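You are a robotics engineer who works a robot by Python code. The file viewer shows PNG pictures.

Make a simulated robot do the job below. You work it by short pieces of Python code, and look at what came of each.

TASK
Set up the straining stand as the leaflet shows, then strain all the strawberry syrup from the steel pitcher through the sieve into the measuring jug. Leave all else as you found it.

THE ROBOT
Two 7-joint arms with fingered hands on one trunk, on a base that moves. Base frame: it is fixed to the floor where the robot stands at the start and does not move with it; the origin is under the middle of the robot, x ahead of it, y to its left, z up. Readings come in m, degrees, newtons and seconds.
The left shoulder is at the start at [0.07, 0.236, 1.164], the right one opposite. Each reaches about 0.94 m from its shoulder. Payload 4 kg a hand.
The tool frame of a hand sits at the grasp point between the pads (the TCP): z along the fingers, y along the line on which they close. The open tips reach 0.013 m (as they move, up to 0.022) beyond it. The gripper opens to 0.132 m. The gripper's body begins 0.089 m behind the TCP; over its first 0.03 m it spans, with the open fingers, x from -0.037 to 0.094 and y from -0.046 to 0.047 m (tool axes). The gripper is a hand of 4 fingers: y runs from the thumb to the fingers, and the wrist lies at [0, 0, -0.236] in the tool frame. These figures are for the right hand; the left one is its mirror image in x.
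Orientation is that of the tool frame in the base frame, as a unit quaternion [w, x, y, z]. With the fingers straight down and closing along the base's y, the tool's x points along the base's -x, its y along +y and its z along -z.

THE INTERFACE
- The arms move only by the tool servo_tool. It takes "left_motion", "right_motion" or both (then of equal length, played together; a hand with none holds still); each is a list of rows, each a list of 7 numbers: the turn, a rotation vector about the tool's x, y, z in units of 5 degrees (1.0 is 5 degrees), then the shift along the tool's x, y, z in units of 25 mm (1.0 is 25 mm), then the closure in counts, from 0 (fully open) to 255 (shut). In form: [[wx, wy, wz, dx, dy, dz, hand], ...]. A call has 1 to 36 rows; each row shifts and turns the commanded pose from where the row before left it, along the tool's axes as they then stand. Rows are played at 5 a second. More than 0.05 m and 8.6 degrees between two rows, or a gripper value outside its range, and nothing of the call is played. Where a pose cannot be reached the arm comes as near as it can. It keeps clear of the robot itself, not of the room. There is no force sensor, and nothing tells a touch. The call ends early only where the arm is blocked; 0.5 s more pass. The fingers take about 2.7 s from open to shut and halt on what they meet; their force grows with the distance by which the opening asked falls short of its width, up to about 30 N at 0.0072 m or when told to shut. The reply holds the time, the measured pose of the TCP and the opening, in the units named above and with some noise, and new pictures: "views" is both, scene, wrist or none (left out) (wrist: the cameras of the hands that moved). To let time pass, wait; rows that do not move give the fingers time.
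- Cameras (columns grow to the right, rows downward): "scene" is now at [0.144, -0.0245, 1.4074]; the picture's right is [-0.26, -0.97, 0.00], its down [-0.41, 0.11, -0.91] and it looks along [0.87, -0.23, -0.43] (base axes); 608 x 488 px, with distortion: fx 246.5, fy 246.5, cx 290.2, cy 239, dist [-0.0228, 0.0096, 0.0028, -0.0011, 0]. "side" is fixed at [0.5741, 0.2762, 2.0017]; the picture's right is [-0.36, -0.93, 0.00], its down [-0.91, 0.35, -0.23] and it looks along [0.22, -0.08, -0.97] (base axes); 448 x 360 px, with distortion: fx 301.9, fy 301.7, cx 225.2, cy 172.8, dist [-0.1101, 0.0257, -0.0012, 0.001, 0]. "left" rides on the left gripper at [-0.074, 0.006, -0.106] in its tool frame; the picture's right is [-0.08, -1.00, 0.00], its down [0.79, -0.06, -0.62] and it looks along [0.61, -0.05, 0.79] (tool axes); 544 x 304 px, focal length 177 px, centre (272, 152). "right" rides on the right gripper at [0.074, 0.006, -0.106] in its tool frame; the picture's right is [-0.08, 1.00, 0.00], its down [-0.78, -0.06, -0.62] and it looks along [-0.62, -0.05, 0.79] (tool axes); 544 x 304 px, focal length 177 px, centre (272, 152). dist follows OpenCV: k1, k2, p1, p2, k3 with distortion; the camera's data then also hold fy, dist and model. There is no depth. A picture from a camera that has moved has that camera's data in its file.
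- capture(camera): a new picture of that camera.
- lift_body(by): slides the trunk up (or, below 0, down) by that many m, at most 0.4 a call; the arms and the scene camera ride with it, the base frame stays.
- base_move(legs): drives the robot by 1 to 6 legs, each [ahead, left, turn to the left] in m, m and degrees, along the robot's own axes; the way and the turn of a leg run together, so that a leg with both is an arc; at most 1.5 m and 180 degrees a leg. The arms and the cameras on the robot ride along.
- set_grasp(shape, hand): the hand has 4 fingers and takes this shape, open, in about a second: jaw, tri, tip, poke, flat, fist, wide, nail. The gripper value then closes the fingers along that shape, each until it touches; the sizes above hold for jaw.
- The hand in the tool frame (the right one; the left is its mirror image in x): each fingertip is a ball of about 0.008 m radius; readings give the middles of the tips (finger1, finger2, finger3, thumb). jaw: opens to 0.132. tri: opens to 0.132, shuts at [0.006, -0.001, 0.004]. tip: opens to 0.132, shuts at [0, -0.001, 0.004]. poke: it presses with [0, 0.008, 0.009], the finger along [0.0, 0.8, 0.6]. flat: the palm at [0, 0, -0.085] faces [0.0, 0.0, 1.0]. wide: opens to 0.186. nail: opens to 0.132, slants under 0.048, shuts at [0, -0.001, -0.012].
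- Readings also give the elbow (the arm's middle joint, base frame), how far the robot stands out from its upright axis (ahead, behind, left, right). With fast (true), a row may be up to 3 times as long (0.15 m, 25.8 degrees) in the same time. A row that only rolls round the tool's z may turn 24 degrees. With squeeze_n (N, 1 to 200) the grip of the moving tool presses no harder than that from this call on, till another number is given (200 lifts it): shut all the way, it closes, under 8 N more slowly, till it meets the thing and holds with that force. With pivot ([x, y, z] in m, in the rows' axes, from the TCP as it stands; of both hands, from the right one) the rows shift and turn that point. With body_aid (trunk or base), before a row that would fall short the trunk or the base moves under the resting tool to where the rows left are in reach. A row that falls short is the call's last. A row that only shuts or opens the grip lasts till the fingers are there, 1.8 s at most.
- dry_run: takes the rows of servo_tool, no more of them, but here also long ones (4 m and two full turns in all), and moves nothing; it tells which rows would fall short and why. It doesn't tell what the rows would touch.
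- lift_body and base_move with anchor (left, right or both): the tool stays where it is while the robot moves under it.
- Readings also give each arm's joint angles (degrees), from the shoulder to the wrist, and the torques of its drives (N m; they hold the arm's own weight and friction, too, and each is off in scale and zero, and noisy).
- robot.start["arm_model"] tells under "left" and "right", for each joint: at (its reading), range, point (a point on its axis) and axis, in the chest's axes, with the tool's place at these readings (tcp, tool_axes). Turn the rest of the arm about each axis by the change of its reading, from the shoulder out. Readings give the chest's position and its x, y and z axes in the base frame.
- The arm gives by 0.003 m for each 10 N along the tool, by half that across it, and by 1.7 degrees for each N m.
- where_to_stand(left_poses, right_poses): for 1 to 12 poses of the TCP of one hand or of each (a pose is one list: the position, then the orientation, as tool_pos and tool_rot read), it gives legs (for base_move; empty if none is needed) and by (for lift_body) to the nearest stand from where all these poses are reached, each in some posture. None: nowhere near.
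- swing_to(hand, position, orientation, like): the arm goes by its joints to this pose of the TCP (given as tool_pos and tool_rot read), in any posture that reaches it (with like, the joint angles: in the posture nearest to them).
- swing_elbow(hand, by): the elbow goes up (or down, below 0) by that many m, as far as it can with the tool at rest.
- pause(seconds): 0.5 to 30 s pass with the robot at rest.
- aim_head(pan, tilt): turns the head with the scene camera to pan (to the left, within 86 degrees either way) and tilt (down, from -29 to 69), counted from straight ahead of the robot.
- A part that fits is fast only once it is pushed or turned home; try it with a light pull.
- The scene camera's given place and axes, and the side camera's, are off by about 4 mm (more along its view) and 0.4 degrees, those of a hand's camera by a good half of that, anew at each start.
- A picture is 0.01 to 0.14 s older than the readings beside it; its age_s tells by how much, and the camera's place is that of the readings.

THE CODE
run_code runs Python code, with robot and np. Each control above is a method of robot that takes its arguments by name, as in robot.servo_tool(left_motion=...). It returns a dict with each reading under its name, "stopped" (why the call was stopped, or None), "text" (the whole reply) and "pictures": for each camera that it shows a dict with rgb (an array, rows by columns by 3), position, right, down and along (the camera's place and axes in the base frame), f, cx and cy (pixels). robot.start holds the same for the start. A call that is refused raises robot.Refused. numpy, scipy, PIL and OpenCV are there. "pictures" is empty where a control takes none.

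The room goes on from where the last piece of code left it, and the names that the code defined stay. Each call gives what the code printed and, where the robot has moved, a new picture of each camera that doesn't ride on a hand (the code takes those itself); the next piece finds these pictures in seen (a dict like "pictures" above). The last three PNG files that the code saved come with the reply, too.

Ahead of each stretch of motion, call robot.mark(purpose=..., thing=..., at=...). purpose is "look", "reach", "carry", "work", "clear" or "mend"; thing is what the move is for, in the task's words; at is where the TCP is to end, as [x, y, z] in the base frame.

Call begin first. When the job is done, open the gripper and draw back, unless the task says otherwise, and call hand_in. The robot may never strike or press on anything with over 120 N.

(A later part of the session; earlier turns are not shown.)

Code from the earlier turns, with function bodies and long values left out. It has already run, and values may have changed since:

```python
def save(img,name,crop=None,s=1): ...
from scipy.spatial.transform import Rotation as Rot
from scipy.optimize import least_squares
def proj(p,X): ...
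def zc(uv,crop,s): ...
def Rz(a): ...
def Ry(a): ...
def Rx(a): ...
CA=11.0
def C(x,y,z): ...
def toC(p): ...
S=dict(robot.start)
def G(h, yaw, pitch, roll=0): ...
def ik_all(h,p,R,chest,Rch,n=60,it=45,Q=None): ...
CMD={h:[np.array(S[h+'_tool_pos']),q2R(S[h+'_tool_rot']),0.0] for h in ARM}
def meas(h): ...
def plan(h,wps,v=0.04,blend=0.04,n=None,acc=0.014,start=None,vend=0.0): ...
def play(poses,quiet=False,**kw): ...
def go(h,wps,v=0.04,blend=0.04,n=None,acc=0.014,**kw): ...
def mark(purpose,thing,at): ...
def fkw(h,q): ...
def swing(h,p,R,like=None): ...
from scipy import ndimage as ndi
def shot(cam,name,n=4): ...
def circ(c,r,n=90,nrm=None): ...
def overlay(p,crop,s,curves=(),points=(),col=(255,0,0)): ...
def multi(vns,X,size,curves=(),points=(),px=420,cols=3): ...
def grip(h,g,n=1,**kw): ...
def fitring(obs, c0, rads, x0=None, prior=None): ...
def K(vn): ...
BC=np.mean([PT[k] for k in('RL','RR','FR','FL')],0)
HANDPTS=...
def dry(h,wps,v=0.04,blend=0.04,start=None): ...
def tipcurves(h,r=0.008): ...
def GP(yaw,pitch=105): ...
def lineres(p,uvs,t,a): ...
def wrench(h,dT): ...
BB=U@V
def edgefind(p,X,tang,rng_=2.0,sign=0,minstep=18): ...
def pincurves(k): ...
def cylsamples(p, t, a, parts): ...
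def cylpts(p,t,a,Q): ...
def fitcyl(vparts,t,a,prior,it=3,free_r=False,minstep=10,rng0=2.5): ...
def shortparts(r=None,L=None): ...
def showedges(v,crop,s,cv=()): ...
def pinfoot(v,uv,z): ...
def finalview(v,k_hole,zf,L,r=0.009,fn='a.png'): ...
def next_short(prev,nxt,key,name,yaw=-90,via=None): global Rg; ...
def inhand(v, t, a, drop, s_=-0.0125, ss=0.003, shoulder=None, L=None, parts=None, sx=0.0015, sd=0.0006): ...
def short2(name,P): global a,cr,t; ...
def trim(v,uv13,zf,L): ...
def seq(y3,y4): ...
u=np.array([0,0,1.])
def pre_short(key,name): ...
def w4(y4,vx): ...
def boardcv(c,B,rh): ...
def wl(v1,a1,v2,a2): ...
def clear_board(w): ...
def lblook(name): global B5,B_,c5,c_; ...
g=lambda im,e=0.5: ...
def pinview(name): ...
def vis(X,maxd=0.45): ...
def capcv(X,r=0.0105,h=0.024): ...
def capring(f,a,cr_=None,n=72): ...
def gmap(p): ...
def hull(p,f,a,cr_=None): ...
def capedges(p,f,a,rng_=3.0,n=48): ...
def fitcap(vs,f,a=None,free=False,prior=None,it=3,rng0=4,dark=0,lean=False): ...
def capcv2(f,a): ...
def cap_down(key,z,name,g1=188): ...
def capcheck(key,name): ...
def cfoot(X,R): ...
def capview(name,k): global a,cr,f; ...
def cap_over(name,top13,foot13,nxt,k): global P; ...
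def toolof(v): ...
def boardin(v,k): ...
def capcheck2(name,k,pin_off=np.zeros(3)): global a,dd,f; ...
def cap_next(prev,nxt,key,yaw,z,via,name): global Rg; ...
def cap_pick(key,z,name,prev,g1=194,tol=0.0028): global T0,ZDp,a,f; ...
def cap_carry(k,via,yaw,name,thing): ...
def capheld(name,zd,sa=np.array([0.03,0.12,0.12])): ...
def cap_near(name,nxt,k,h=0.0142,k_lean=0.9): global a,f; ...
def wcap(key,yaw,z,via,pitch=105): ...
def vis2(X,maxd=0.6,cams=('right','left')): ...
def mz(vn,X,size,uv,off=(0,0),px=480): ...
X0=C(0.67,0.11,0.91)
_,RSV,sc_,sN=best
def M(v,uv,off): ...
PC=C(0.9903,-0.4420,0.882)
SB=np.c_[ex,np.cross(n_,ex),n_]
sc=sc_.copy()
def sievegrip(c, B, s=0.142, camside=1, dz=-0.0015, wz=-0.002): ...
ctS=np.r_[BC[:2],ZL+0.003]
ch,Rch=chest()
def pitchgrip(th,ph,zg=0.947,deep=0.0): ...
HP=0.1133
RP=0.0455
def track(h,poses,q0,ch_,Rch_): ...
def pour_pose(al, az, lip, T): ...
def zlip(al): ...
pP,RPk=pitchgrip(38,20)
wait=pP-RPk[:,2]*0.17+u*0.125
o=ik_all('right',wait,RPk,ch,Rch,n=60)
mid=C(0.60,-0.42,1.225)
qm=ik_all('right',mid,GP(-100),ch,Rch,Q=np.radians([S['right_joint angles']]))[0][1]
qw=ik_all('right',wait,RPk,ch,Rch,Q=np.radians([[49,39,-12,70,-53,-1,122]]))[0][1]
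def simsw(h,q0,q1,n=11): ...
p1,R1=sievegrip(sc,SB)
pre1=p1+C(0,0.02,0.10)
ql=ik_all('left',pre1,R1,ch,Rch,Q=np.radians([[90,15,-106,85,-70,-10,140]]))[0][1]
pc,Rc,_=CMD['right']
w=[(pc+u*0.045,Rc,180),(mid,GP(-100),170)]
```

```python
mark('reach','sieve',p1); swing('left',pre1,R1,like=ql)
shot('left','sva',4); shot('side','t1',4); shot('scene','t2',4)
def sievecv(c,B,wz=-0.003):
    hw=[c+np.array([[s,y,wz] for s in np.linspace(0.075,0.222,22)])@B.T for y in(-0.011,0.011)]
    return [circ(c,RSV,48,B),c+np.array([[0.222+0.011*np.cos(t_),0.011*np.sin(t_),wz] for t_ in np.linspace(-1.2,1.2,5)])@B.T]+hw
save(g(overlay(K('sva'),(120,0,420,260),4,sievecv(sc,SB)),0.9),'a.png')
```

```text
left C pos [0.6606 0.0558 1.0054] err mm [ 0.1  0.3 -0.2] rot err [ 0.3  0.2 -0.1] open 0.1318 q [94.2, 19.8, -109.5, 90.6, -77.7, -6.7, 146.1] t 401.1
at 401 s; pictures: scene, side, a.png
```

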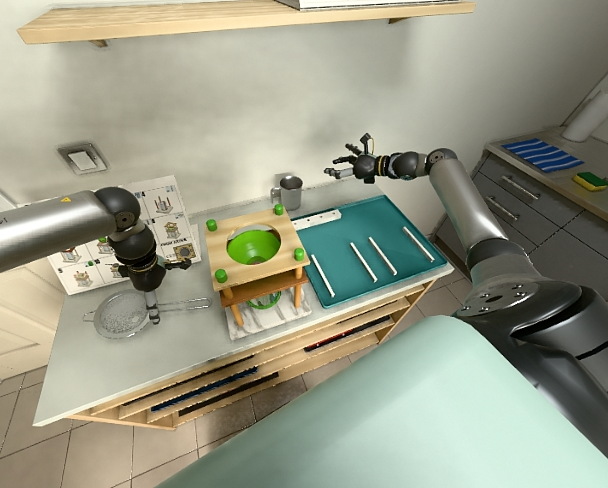

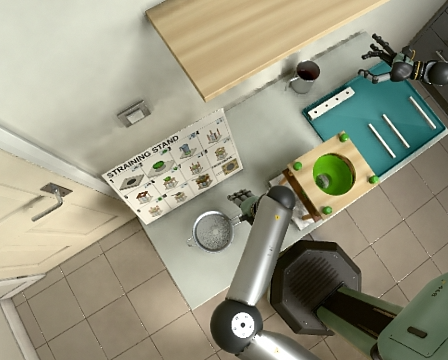

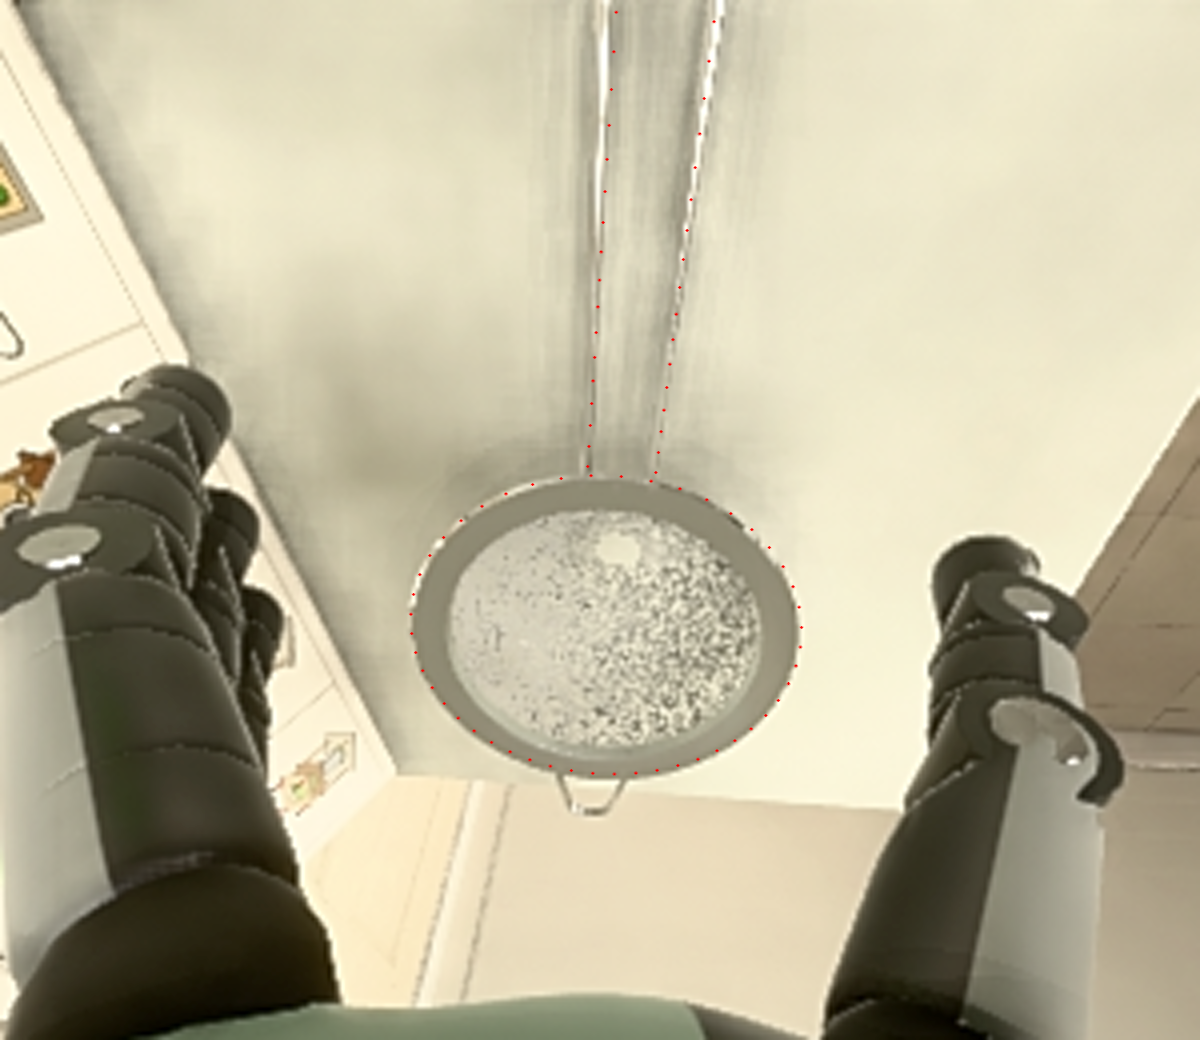

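```python
def ringedges(v,c,B,r,rng_=2.0,n=60,minstep=14):
    p=K(v); out=[]
    for an in np.linspace(0,2*np.pi,n,endpoint=False):
        d=np.array([np.cos(an),np.sin(an),0]); e=edgefind(p,c+B@(d*r),B@[-d[1],d[0],0],rng_,minstep=minstep)
        if e is not None: out.append((d,e))
    return out
def fitsieve(c,B,views,wires=(),x6=None,free=False,prior=None,it=2,rin=0.0605,rout=0.0738):
    cams={v:K(v) for v in set(views)|{w_[0] for w_ in wires}}; x6=np.array(SVP if x6 is None else x6)
    for k in range(it):
        E=[(v,i,ringedges(v,c,B,x6[4+i],2.2 if k==0 else 1.2)) for v in views for i in(0,1)]; E=[(v,i,np.array([e[0] for e in o]),np.array([e[1] for e in o])) for v,i,o in E if o]
        def fn(x,det=False):
            c_,B_=c+x[:3],Rot.from_rotvec(x[3:6]).as_matrix()@B; y=x6+x[6:]; res={}
            for v,i,D,U in E:
                Q=D*y[4+i]; T=np.c_[-D[:,1],D[:,0],0*D[:,0]]; a_=proj(cams[v],c_+Q@B_.T); d=proj(cams[v],c_+(Q+T*0.002)@B_.T)-a_; d/=np.linalg.norm(d,axis=1)[:,None]; e=U-a_; res[v,i]=(e[:,0]*d[:,1]-e[:,1]*d[:,0])/0.6
            for j,(v,sg,px) in enumerate(wires):
                A_=c_+B_@[0.075,sg*y[2],y[0]]; E_=c_+B_@[0.222,sg*y[3],y[1]]; res[v,'w',j]=lineres(cams[v],np.array(px),A_,E_-A_)/0.3
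            if det: return res
            return np.concatenate(list(res.values())+[x[6:]/(0.003 if free else 0.00005)]+([prior(c_,B_,y)] if prior else []))
        s=least_squares(fn,np.zeros(12),x_scale=0.001,loss='cauchy'); rs=fn(s.x,True); c,B=c+s.x[:3],Rot.from_rotvec(s.x[3:6]).as_matrix()@B; x6=x6+s.x[6:]
    print({k:(len(r),round(float(np.median(np.abs(r))),2)) for k,r in rs.items()}); print('centre',toC(c),'tilt',np.round(np.degrees(toC(B[:,2])[:2]),1),'azim %.1f'%np.degrees(np.arctan2(*toC(B[:,0])[1::-1])),np.round(x6,4))
    return c,B,x6
SVP=[-0.002,-0.002,0.011,0.013,0.0738,0.0605]
wires=[('sva',1,zc([(605,20),(602,120),(599,200),(593,340),(588,465)],(120,0),4)),('sva',-1,zc([(717,20),(703,110),(690,205),(675,320),(655,465)],(120,0),4)),
       ('sv2',1,zc([(760,264),(870,252),(1030,231),(1150,212),(1230,201)],(70,275),9)),('sv2',-1,zc([(760,327),(870,315),(1060,294),(1140,283),(1220,273)],(70,275),9)),
       ('sv1',1,zc([(620,415),(720,365),(830,312),(890,282)],(180,185),12)),('sv1',-1,zc([(670,477),(750,438),(850,388),(970,335),(1020,310)],(180,185),12)),
       ('r56',1,mz('r56',X0,0.17,[(1314,560),(1338,645),(1360,722)],(960,480))),('r56',-1,mz('r56',X0,0.17,[(1393,600),(1398,660),(1403,712)],(960,480)))]
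sc2,SB2,SVP2=fitsieve(sc,SB,['sva','sv2','t1','r12'],wires,free=True,prior=lambda c,B,y:np.r_[((c+B@[0.232,0,y[1]])[2]-0.8845)/0.001])
for s_ in(0.075,0.119,0.142,0.165,0.222): wz=np.interp(s_,[0.075,0.222],SVP2[:2]); wy=np.interp(s_,[0.075,0.222],SVP2[2:4]); print(s_,toC(sc2+SB2@[s_,wy,wz]),toC(sc2+SB2@[s_,-wy,wz]))
save(g(multi(['sva','sv2','r56','r12','t1','pw'],C(0.67,0.11,0.91),0.17,sievecv(sc2,SB2,SVP2[0]),px=480),0.9),'a.png')
```

```text
{('sva', 0): (59, 0.55), ('sva', 1): (46, 0.26), ('sv2', 0): (50, 0.61), ('sv2', 1): (24, 0.92), ('t1', 0): (39, 1.01), ('t1', 1): (26, 1.44), ('r12', 0): (58, 0.26), ('r12', 1): (54, 0.61), ('sva', 'w', 0): (5, 0.45), ('sva', 'w', 1): (5, 0.74), ('sv2', 'w', 2): (5, 0.22), ('sv2', 'w', 3): (5, 0.36), ('sv1', 'w', 4): (4, 0.26), ('sv1', 'w', 5): (5, 0.47), ('r56', 'w', 6): (3, 1.64), ('r56', 'w', 7): (3, 0.25)}
centre [0.6755 0.1762 0.9299] tilt [ -4.4 -12.4] azim -96.0 [-0.0031  0.0055  0.0108  0.0132  0.0735  0.0606]
0.075 [0.6788 0.1029 0.9106] [0.6574 0.1055 0.9095]
0.119 [0.6748 0.0597 0.9033] [0.652  0.0623 0.9021]
0.142 [0.6727 0.037  0.8995] [0.6492 0.0398 0.8983]
0.165 [0.6706 0.0144 0.8957] [0.6464 0.0173 0.8944]
0.222 [ 0.6654 -0.0417  0.8862] [ 0.6394 -0.0386  0.8849]
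at 401 s; pictures: a.png
```

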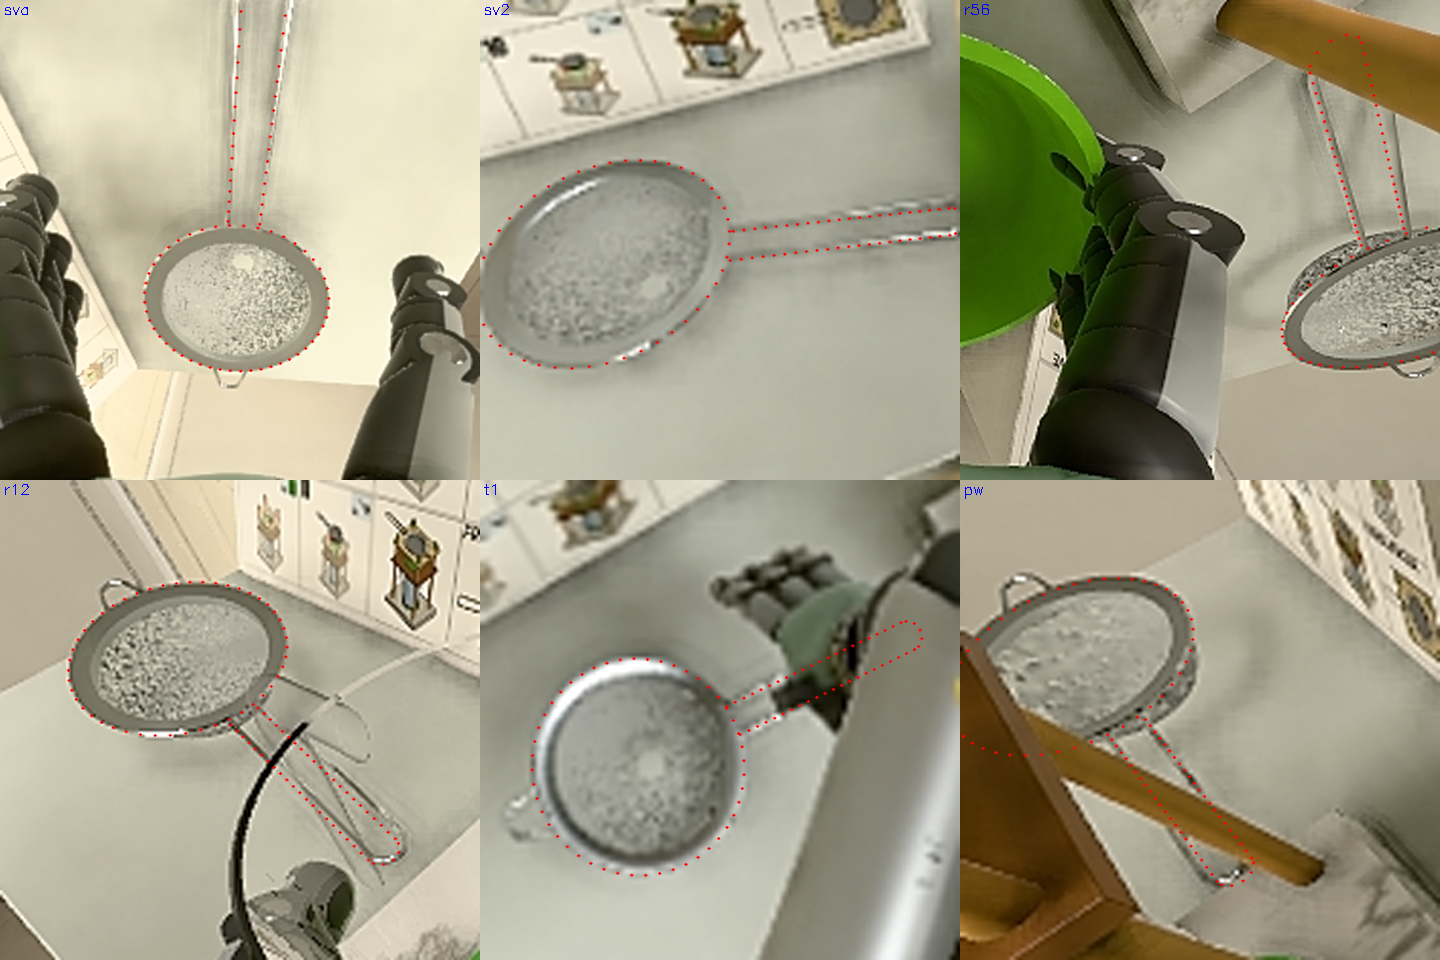

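```python
sc,SB,SVP=sc2,SB2,list(SVP2)
def wirept(c,B,s_,sg): return c+B@[s_,sg*np.interp(s_,[0.075,0.222],SVP[2:4]),np.interp(s_,[0.075,0.222],SVP[:2])]
def sievecv(c,B): return [circ(c,SVP[4],48,B),circ(c,SVP[5],36,B)]+[np.array([wirept(c,B,s_,sg) for s_ in np.linspace(0.075,0.222,22)]) for sg in(1,-1)]
sg_=0.141; A_,B_=wirept(sc,SB,sg_,1),wirept(sc,SB,sg_,-1)
x=-(wirept(sc,SB,0.2,1)-wirept(sc,SB,0.1,1)); x/=np.linalg.norm(x); y=A_-B_; y-=x*(x@y); y/=np.linalg.norm(y); R1=np.c_[x,y,np.cross(x,y)]@Rx(-2.5)
p1=(A_+B_)/2+u*(0.0007-0.0012)-R1@np.array([0,-0.001,0.004]); print(toC(p1),toC(R1.T).round(3))
w=[(p1+C(0,0.008,0.05),R1,150),(p1+u*0.02,R1,165),(p1,R1,165)]
ps=plan('left',w,0.012,0.02,acc=0.006); ps=[(p,R,165) for p,R,_ in ps]; print(len(ps))
if dry('left',w):
    TL=np.array(S['left_joint torques']); play({'left':ps}); print(S['left_fingertips'],wrench('left',np.array(S['left_joint torques'])-TL))
    shot('left','svb',4); shot('scene','t2',4)
    pt,Rt=toolof('svb'); print([np.round(Rt.T@(wirept(sc,SB,s_,sg)-pt),4) for s_,sg in((sg_-0.023,1),(sg_,1),(sg_+0.023,1),(sg_,-1))])
    save(g(overlay(K('svb'),(150,0,400,280),3.5,sievecv(sc,SB)),0.9),'a.png')
    save(g(overlay(K('t2'),(130,265,220,335),10,sievecv(sc,SB)+tipcurves('left')),0.8),'b.png')
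```

```text
[0.6616 0.0387 0.9026] [[ 0.09   0.982  0.166]
 [ 0.989 -0.108  0.097]
 [ 0.114  0.155 -0.981]]
11
6 rows: every row is in reach
left C pos [0.6619 0.0398 0.9027] err mm [0.3 1.2 0.1] rot err [ 0.1 -0.  -0. ] open 0.0471 q [85.9, 14.7, -116.2, 81.8, -66.8, -10.5, 144.7] t 403.7
[[-0.0229, 0.0312, 0.005], [0.0001, 0.0308, 0.0055], [0.0229, 0.0307, 0.0052], [-0.0003, -0.0329, 0.0031]] [-0.9198  0.352   1.356 ]
[array([0.0219, 0.012 , 0.0038]), array([-0.0012,  0.012 ,  0.0037]), array([-0.0242,  0.012 ,  0.0036]), array([-0.0008, -0.0116,  0.0026])]
at 404 s; pictures: scene, side, a.png, b.png
```

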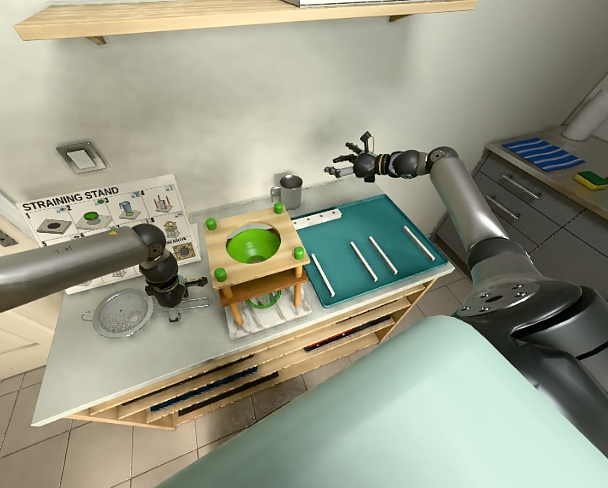

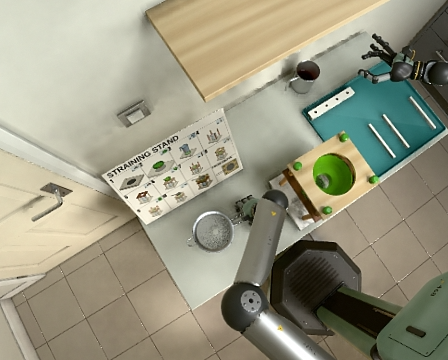

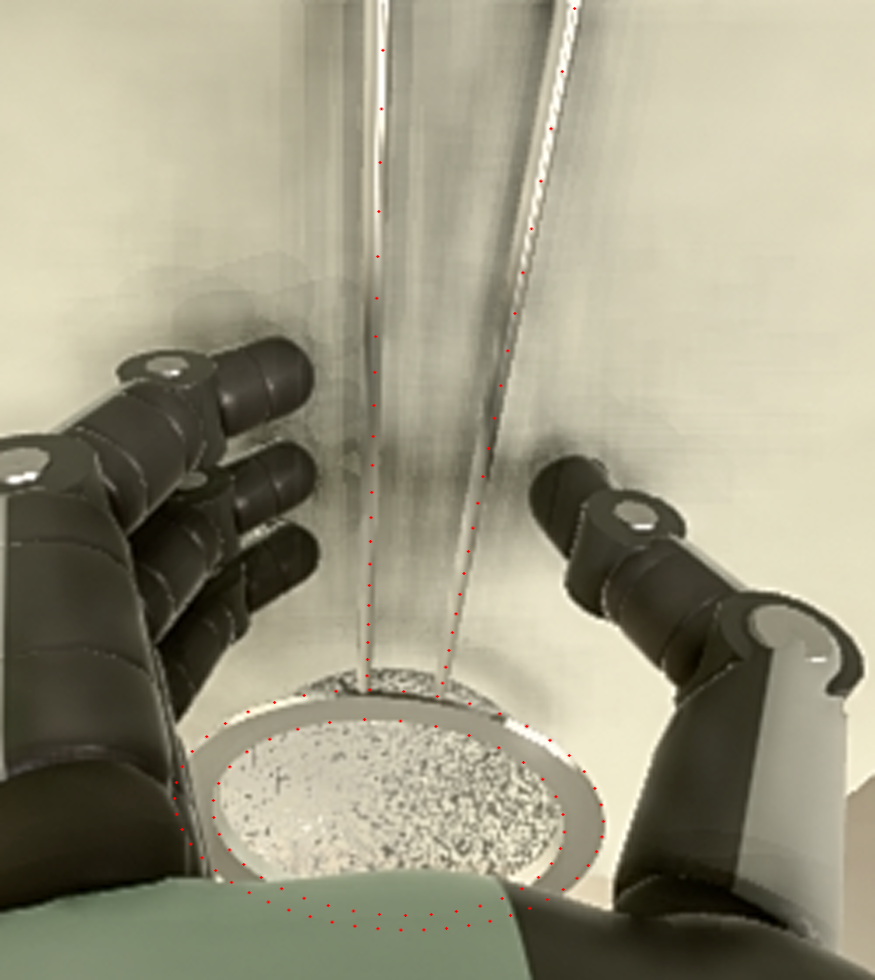

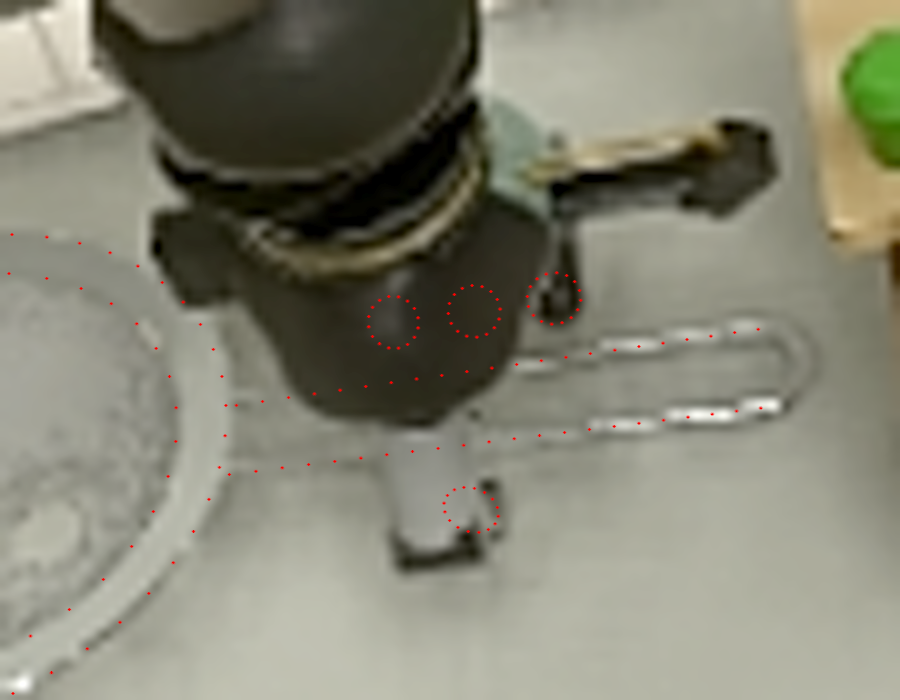

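```python
grip('left',255,1,squeeze_n=25); shot('left','svc',3)
pt,Rt=toolof('svc'); HS=dict(c=Rt.T@(sc-pt),B=Rt.T@SB)
pc,Rc,_=CMD['left']
def tcp_sieve(c,B): R=B@HS['B'].T; return np.array(c)-R@HS['c'],R
ok=0.018<S['left_opening']<0.03
if ok:
    mark('carry','sieve',tcp_sieve(ctS,BB)[0]); go('left',[(pc+C(0,0.004,0.045),Rc)],v=0.012,acc=0.004); print(S['left_fingertips'])
    shot('left','svd',3); shot('scene','t2',4); shot('side','t1',4); pt,Rt=toolof('svd')
    c_,B_=pt+Rt@HS['c'],Rt@HS['B']
    save(np.hstack([g(overlay(K('svc'),(150,0,400,280),2.6,sievecv(sc,SB)),0.9),g(overlay(K('svd'),(150,0,400,280),2.6,sievecv(c_,B_)),0.9)]),'a.png')
    save(multi(['t2','t1'],c_+B_[:,0]*0.07,0.19,sievecv(c_,B_),px=600),'b.png')
```

```text
open 0.0136 [[-0.0233, 0.0052, 0.0002], [-0.0004, 0.0098, 0.0028], [0.0223, 0.0047, 0.0008], [0.0003, -0.0021, -0.0059]] t 405.6
at 406 s; pictures: scene, side
```

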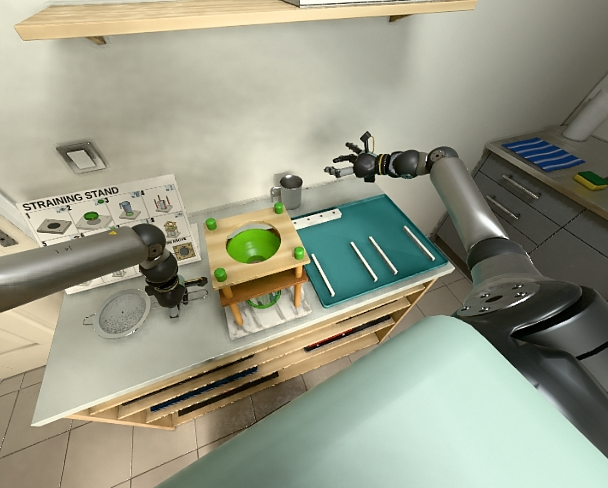

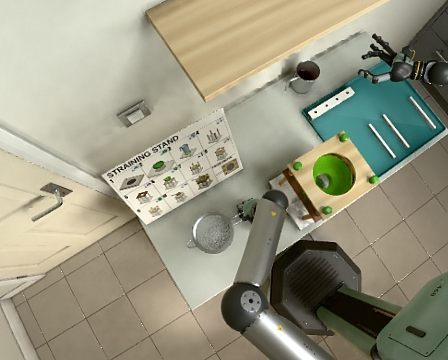

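```python
shot('left','svc',4); shot('scene','t2',6); shot('side','t1',6)
save(g(overlay(K('svc'),(150,0,400,280),3.5,sievecv(sc,SB)+tipcurves('left')),0.75),'a.png')
save(g(overlay(K('t2'),(70,265,220,350),9),0.8),'b.png'); print(S['left_fingertips'])
```

```text
[[-0.0233, 0.0052, 0.0002], [-0.0004, 0.0098, 0.0028], [0.0223, 0.0047, 0.0008], [0.0003, -0.0021, -0.0059]]
at 406 s; pictures: a.png, b.png
```

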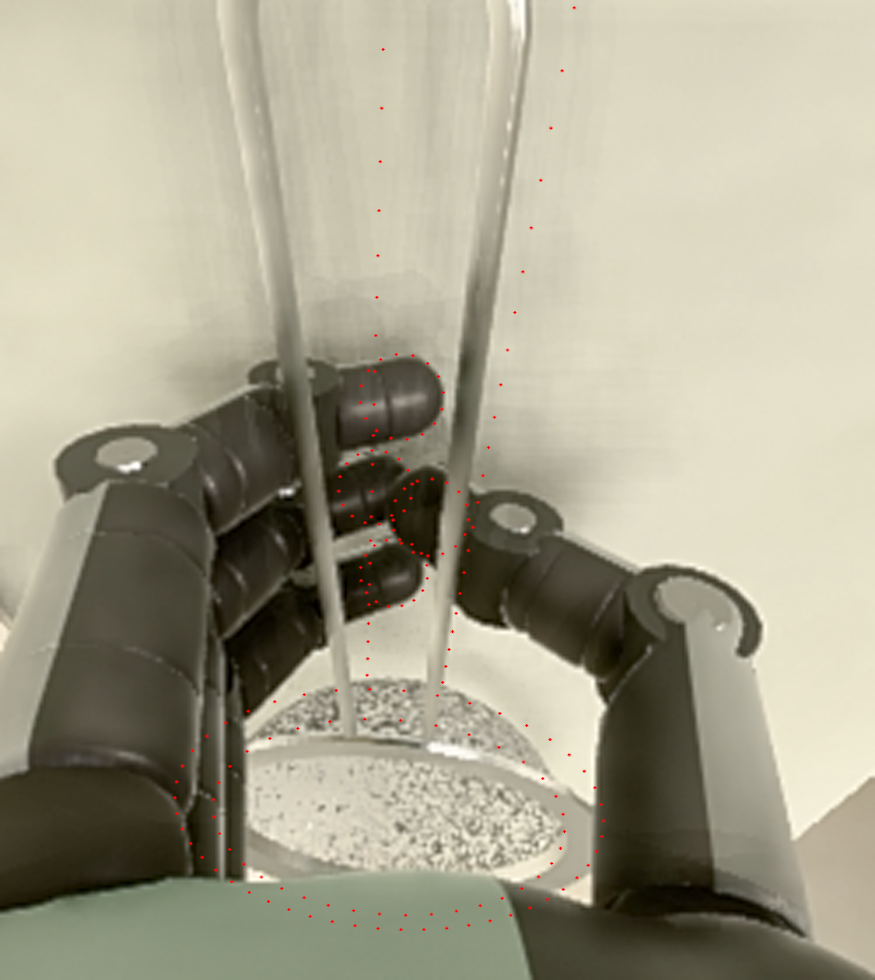

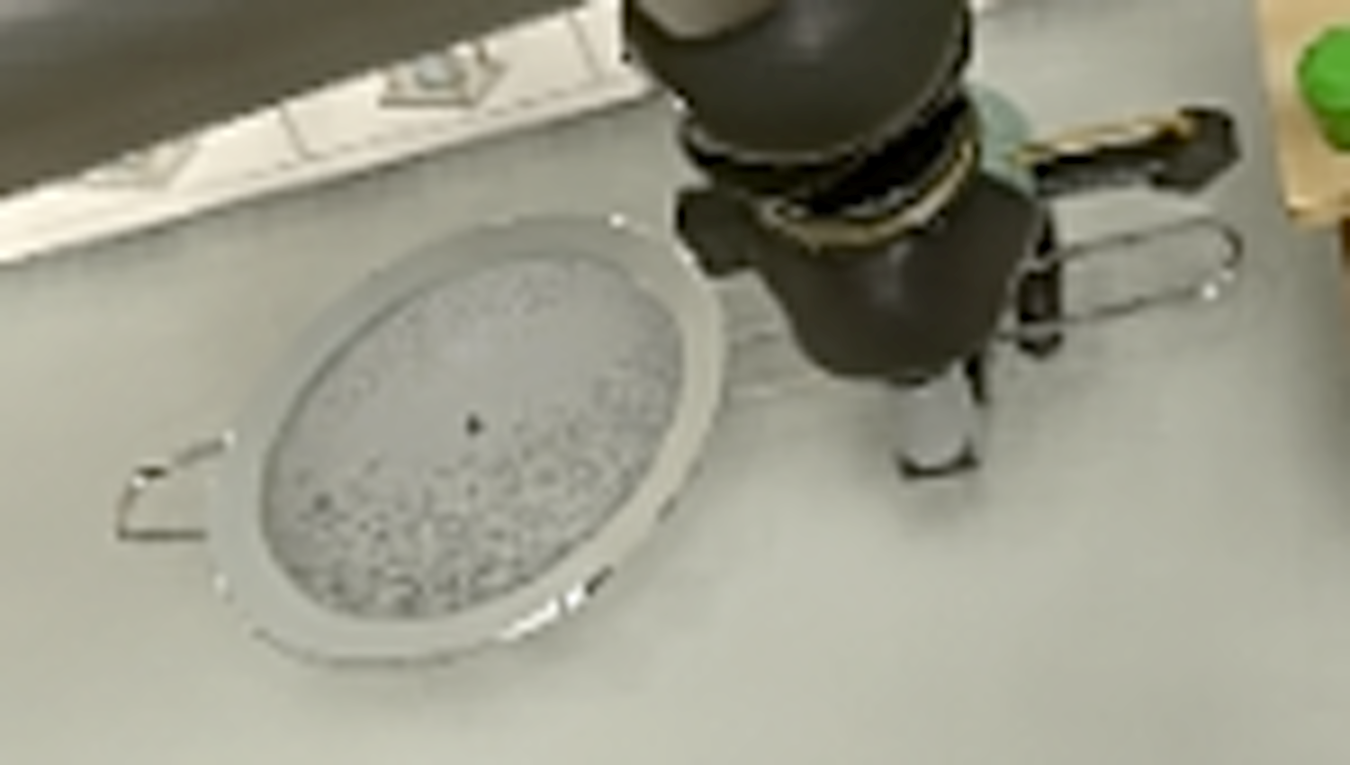

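```python
pc,Rc,_=CMD['left']; mark('mend','sieve',pc)
play({'left':[(pc,Rc,g_) for g_ in(238,228,219,210,201,192,182,172,162,160)]},squeeze_n=7); print(S['left_fingertips'])
shot('left','sve',4); shot('scene','t2',6); shot('side','t1',6)
save(g(overlay(K('sve'),(150,0,400,280),3.5,sievecv(sc,SB)+tipcurves('left')),0.75),'a.png')
save(g(overlay(K('t2'),(70,265,220,350),9,sievecv(sc,SB)),0.8),'b.png')
```

```text
left C pos [0.662  0.0398 0.9031] err mm [0.4 1.2 0.5] rot err [-0.1 -0.  -0.1] open 0.0482 q [86.0, 14.8, -116.2, 81.9, -66.8, -10.5, 144.7] t 409.9
[[-0.0226, 0.0321, 0.0044], [0.0004, 0.0323, 0.0059], [0.0234, 0.0324, 0.0041], [0.0005, -0.0339, 0.0029]]
at 410 s; pictures: scene, side, a.png, b.png
```

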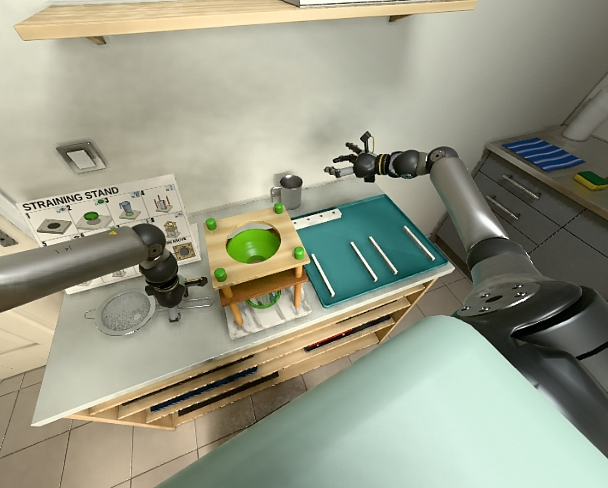

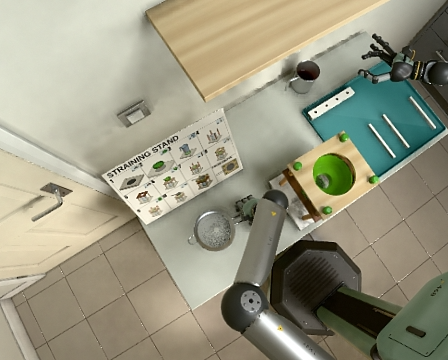

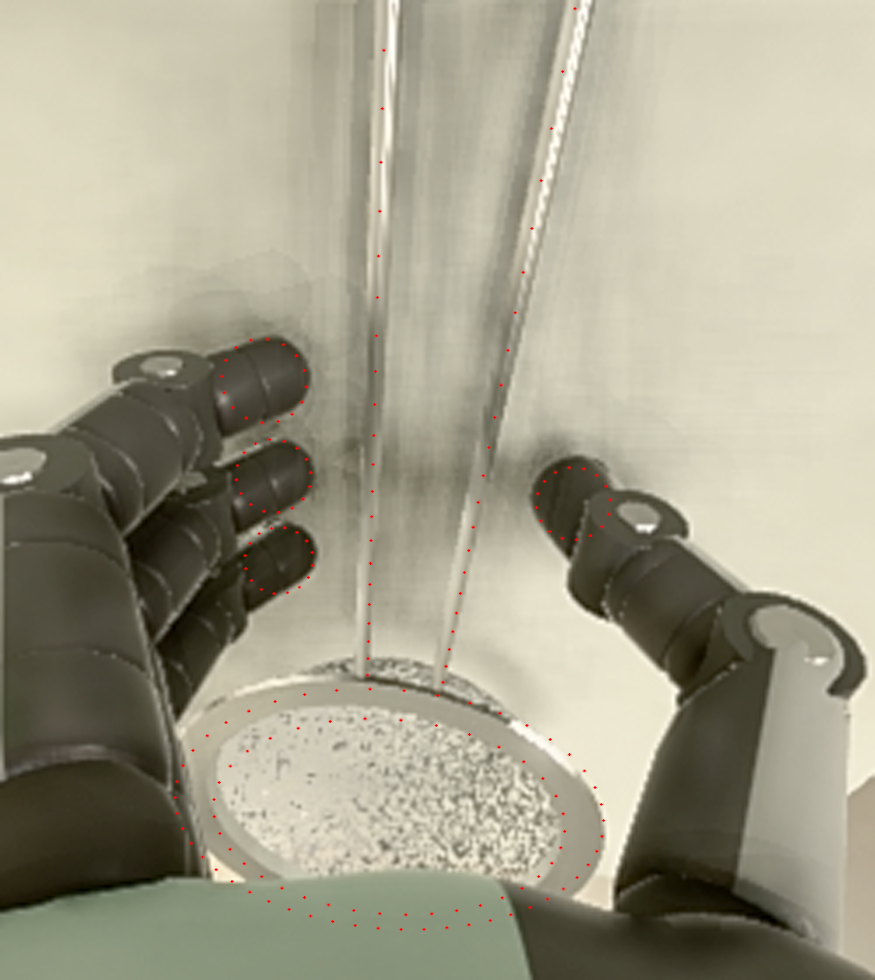

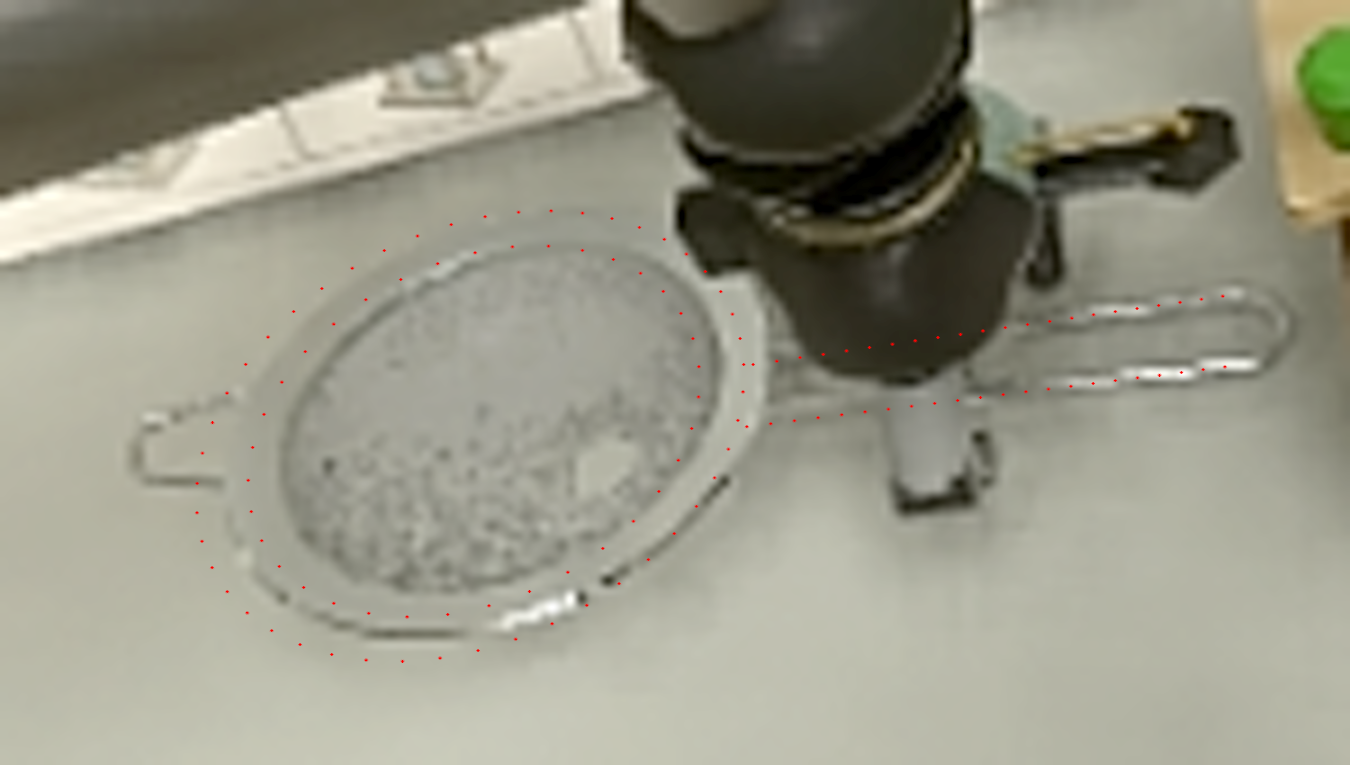

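```python
def wirepx(v,c,B,ss,sg,rng_=3.5):
    # middle of a wire: the middle between its two outer edges is too noisy, so I take the strongest symmetric ridge
    p=K(v); gi=ndi.gaussian_filter(p['rgb'].astype(float).mean(2),0.5); out=[]
    for s_ in ss:
        X=wirept(c,B,s_,sg); uu=proj(p,[X,wirept(c,B,s_+0.002,sg)]); d=uu[1]-uu[0]; d/=np.linalg.norm(d); n=np.array([-d[1],d[0]])
        if not(6<uu[0][0]<gi.shape[1]-7 and 4<uu[0][1]<gi.shape[0]-5): continue
        rw=0.002*p['f']/((X-p['position'])@p['along']); w=np.arange(-12,12.01,0.1)
        v_=np.mean([ndi.map_coordinates(gi,(uu[0]+k*d+w[:,None]*n)[:,::-1].T,order=1,mode='nearest') for k in(-2,-1,0,1,2)],0); gr=np.abs(np.gradient(v_,0.1))
        cs=np.arange(-rng_,rng_,0.1); sc_=np.sqrt(np.interp(cs-rw,w,gr)*np.interp(cs+rw,w,gr)); out.append(uu[0]+n*cs[sc_.argmax()])
    return np.array(out)
c0=sc+C(0,-0.007,0); B0=Rot.from_rotvec(SB[:,0]*np.radians(-6)).as_matrix()@SB
if toC(B0[:,2])[0]<toC(SB[:,2])[0]: B0=Rot.from_rotvec(SB[:,0]*np.radians(6)).as_matrix()@SB
wires=[('sve',1,zc([(387,10),(384,120),(380,250),(370,500),(362,660)],(150,0),3.5)),('sve',-1,zc([(581,10),(558,120),(530,250),(477,500),(442,675)],(150,0),3.5)),
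       ('t2',1,zc([(1020,326),(1090,315),(1150,304),(1235,292)],(70,265),9)),('t2',-1,zc([(1070,385),(1160,375),(1240,365),(830,405)],(70,265),9))]
pts2=zc([(765,330),(765,390),(728,480),(610,582),(520,622),(430,636),(330,622),(250,565),(225,490),(240,400),(300,318),(400,250)],(70,265),9)
pin2=zc([(720,370),(690,290),(600,243),(500,250),(400,295),(320,365),(282,460),(320,560),(430,590),(560,555),(670,465)],(70,265),9)
c_,N_,e=fitring([(K('t2'),pts2[:9],0),(K('t2'),pin2,1),(K('sve'),zc([(190,720),(250,683),(330,673),(420,683),(510,722),(580,780),(605,835)],(150,0),3.5),0),(K('sve'),zc([(217,770),(260,718),(340,705),(440,725),(520,772),(562,835)],(150,0),3.5),1)],c0,[(SVP[4],0),(SVP[5],0)]); print(toC(c_),toC(N_[:,2]),e)
ex=SB[:,0]-N_[:,2]*(SB[:,0]@N_[:,2]); ex/=np.linalg.norm(ex); B0=np.c_[ex,np.cross(N_[:,2],ex),N_[:,2]]
sc3,SB3,SVP3=fitsieve(c_,B0,['sve','t2','t1'],wires,free=True,prior=lambda c,B,y:np.r_[((c+B@[0.232,0,y[1]])[2]-0.8845)/0.001,(y[4:]-SVP[4:])/0.0002])
SVPo=SVP; SVP=list(SVP3)
for s_ in(0.075,0.09,0.113,0.136,0.222): print(s_,toC(wirept(sc3,SB3,s_,1)),toC(wirept(sc3,SB3,s_,-1)))
save(g(overlay(K('sve'),(150,0,400,280),3.5,sievecv(sc3,SB3)+tipcurves('left')),0.75),'a.png')
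save(g(overlay(K('t2'),(70,265,220,350),9,sievecv(sc3,SB3)),0.8),'b.png')
```

```text
[0.6773 0.1687 0.9303] [ 0.0523 -0.2148  0.9753] 0.551006273744646
{('sve', 0): (22, 0.35), ('sve', 1): (27, 0.4), ('t2', 0): (30, 0.77), ('t2', 1): (46, 0.4), ('t1', 0): (49, 0.26), ('t1', 1): (34, 0.36), ('sve', 'w', 0): (5, 0.69), ('sve', 'w', 1): (5, 0.36), ('t2', 'w', 2): (4, 0.76), ('t2', 'w', 3): (4, 1.14)}
centre [0.6771 0.1689 0.9295] tilt [  1.7 -12.2] azim -97.0 [-0.0024  0.0028  0.0108  0.0133  0.0732  0.06  ]
0.075 [0.6789 0.0954 0.911 ] [0.6575 0.0978 0.9121]
0.09 [0.6773 0.0807 0.9084] [0.6555 0.0831 0.9095]
0.113 [0.675  0.0582 0.9044] [0.6524 0.0607 0.9056]
0.136 [0.6727 0.0356 0.9004] [0.6493 0.0382 0.9016]
0.222 [ 0.6641 -0.0487  0.8854] [ 0.6377 -0.0458  0.8869]
at 410 s; pictures: a.png, b.png
```

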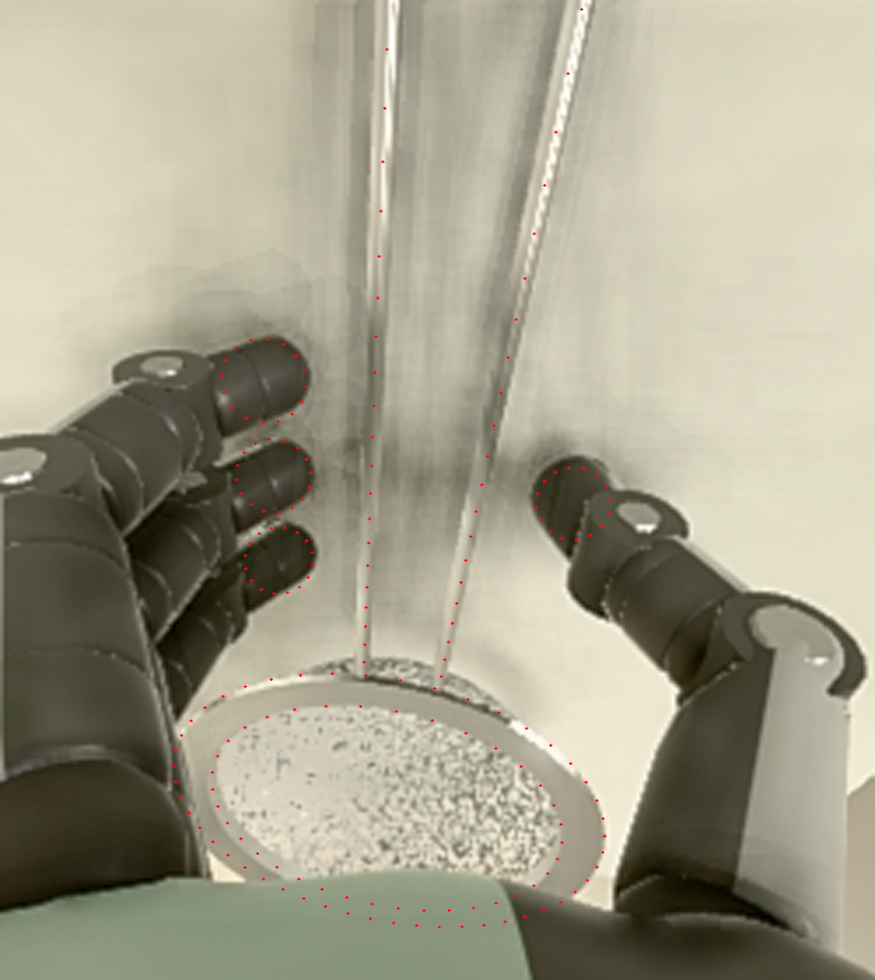

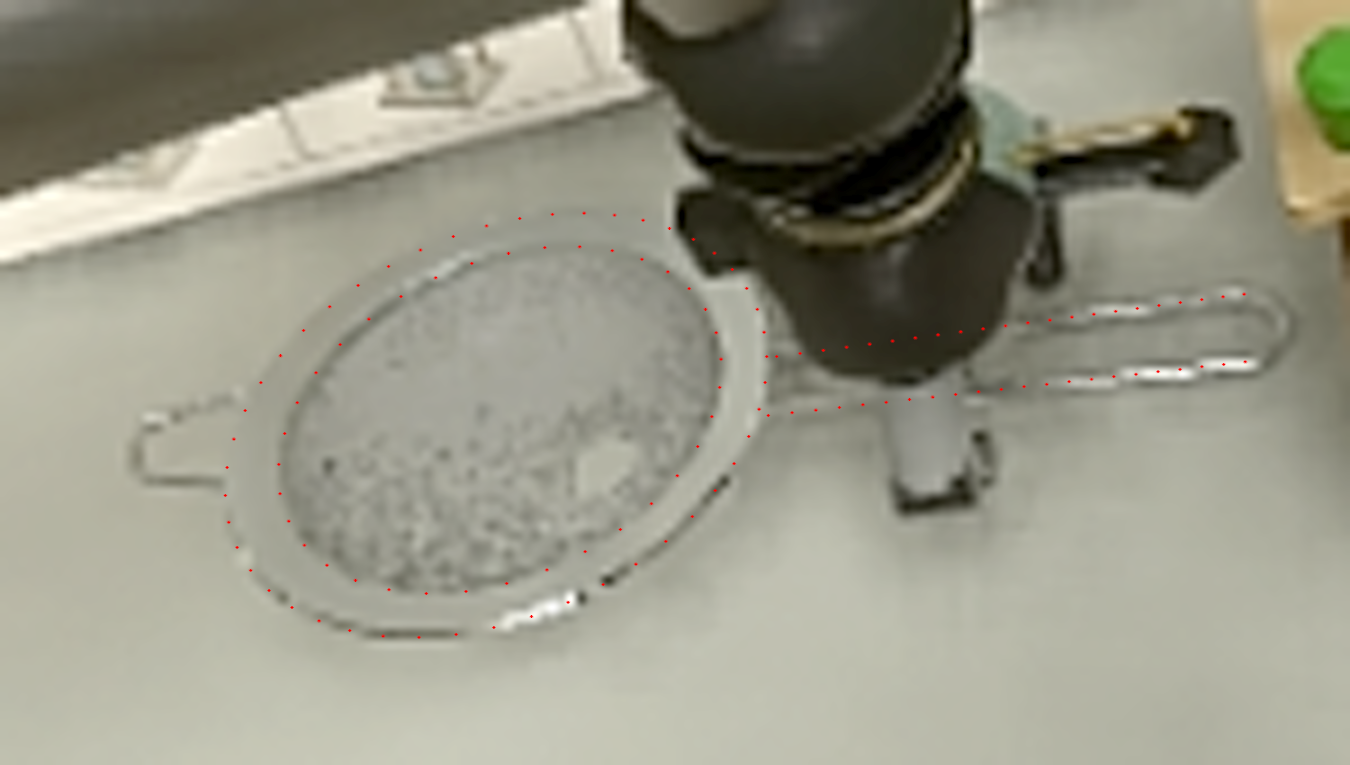

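```python
sc,SB=sc3,SB3
def handlegrip(c,B,s_,dz):
    A_,B_=wirept(c,B,s_,1),wirept(c,B,s_,-1)
    x=-(wirept(c,B,0.2,1)-wirept(c,B,0.1,1)); x/=np.linalg.norm(x); y=A_-B_; y-=x*(x@y); y/=np.linalg.norm(y); R=np.c_[x,y,np.cross(x,y)]@Rx(-1.8)
    return (A_+B_)/2+u*dz-R@np.array([0,-0.001,0.0044]),R
sg_=0.116; p1,R1=handlegrip(sc,SB,sg_,0.0006)
e=((toolof('sve')[0]+meas('left')[0])/2-CMD['left'][0]); print(toC(e)*1000); p1=p1-0.8*e
mark('mend','sieve',p1)
go('left',[(p1,R1,178)],v=0.008,acc=0.004)
shot('left','svf',3); pt,Rt=toolof('svf'); print([np.round(Rt.T@(wirept(sc,SB,s_,sg)-pt),4) for s_,sg in((sg_-0.023,1),(sg_,1),(sg_+0.023,1),(sg_,-1))],S['left_fingertips'])
grip('left',255,1,squeeze_n=6); shot('left','svg',3); shot('scene','t2',4)
save(np.hstack([g(overlay(K(v),(190,40,360,280),4,sievecv(sc,SB)),0.75) for v in('svf','svg')]),'a.png')
```

```text
[-0.2724  1.1463  0.2959]
left C pos [0.6648 0.0543 0.9084] err mm [ 0.2 -0.5 -0.7] rot err [ 0.3 -0.   0.3] open 0.0394 q [86.2, 12.1, -116.2, 73.3, -71.4, -2.1, 139.5] t 411.6
[array([0.0222, 0.0116, 0.0045]), array([-0.0009,  0.0115,  0.0043]), array([-0.0239,  0.0113,  0.0041]), array([-0.0003, -0.0114,  0.0037])] [[-0.0227, 0.0282, 0.0047], [-0.0003, 0.0284, 0.0043], [0.0229, 0.0275, 0.0047], [-0.0001, -0.0288, 0.0034]]
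open 0.0237 [[-0.023, 0.0211, 0.0042], [-0.0003, 0.0209, 0.0042], [0.0226, 0.0201, 0.0053], [0.0002, -0.0206, 0.0035]] t 412.9
at 413 s; pictures: scene, side, a.png
```

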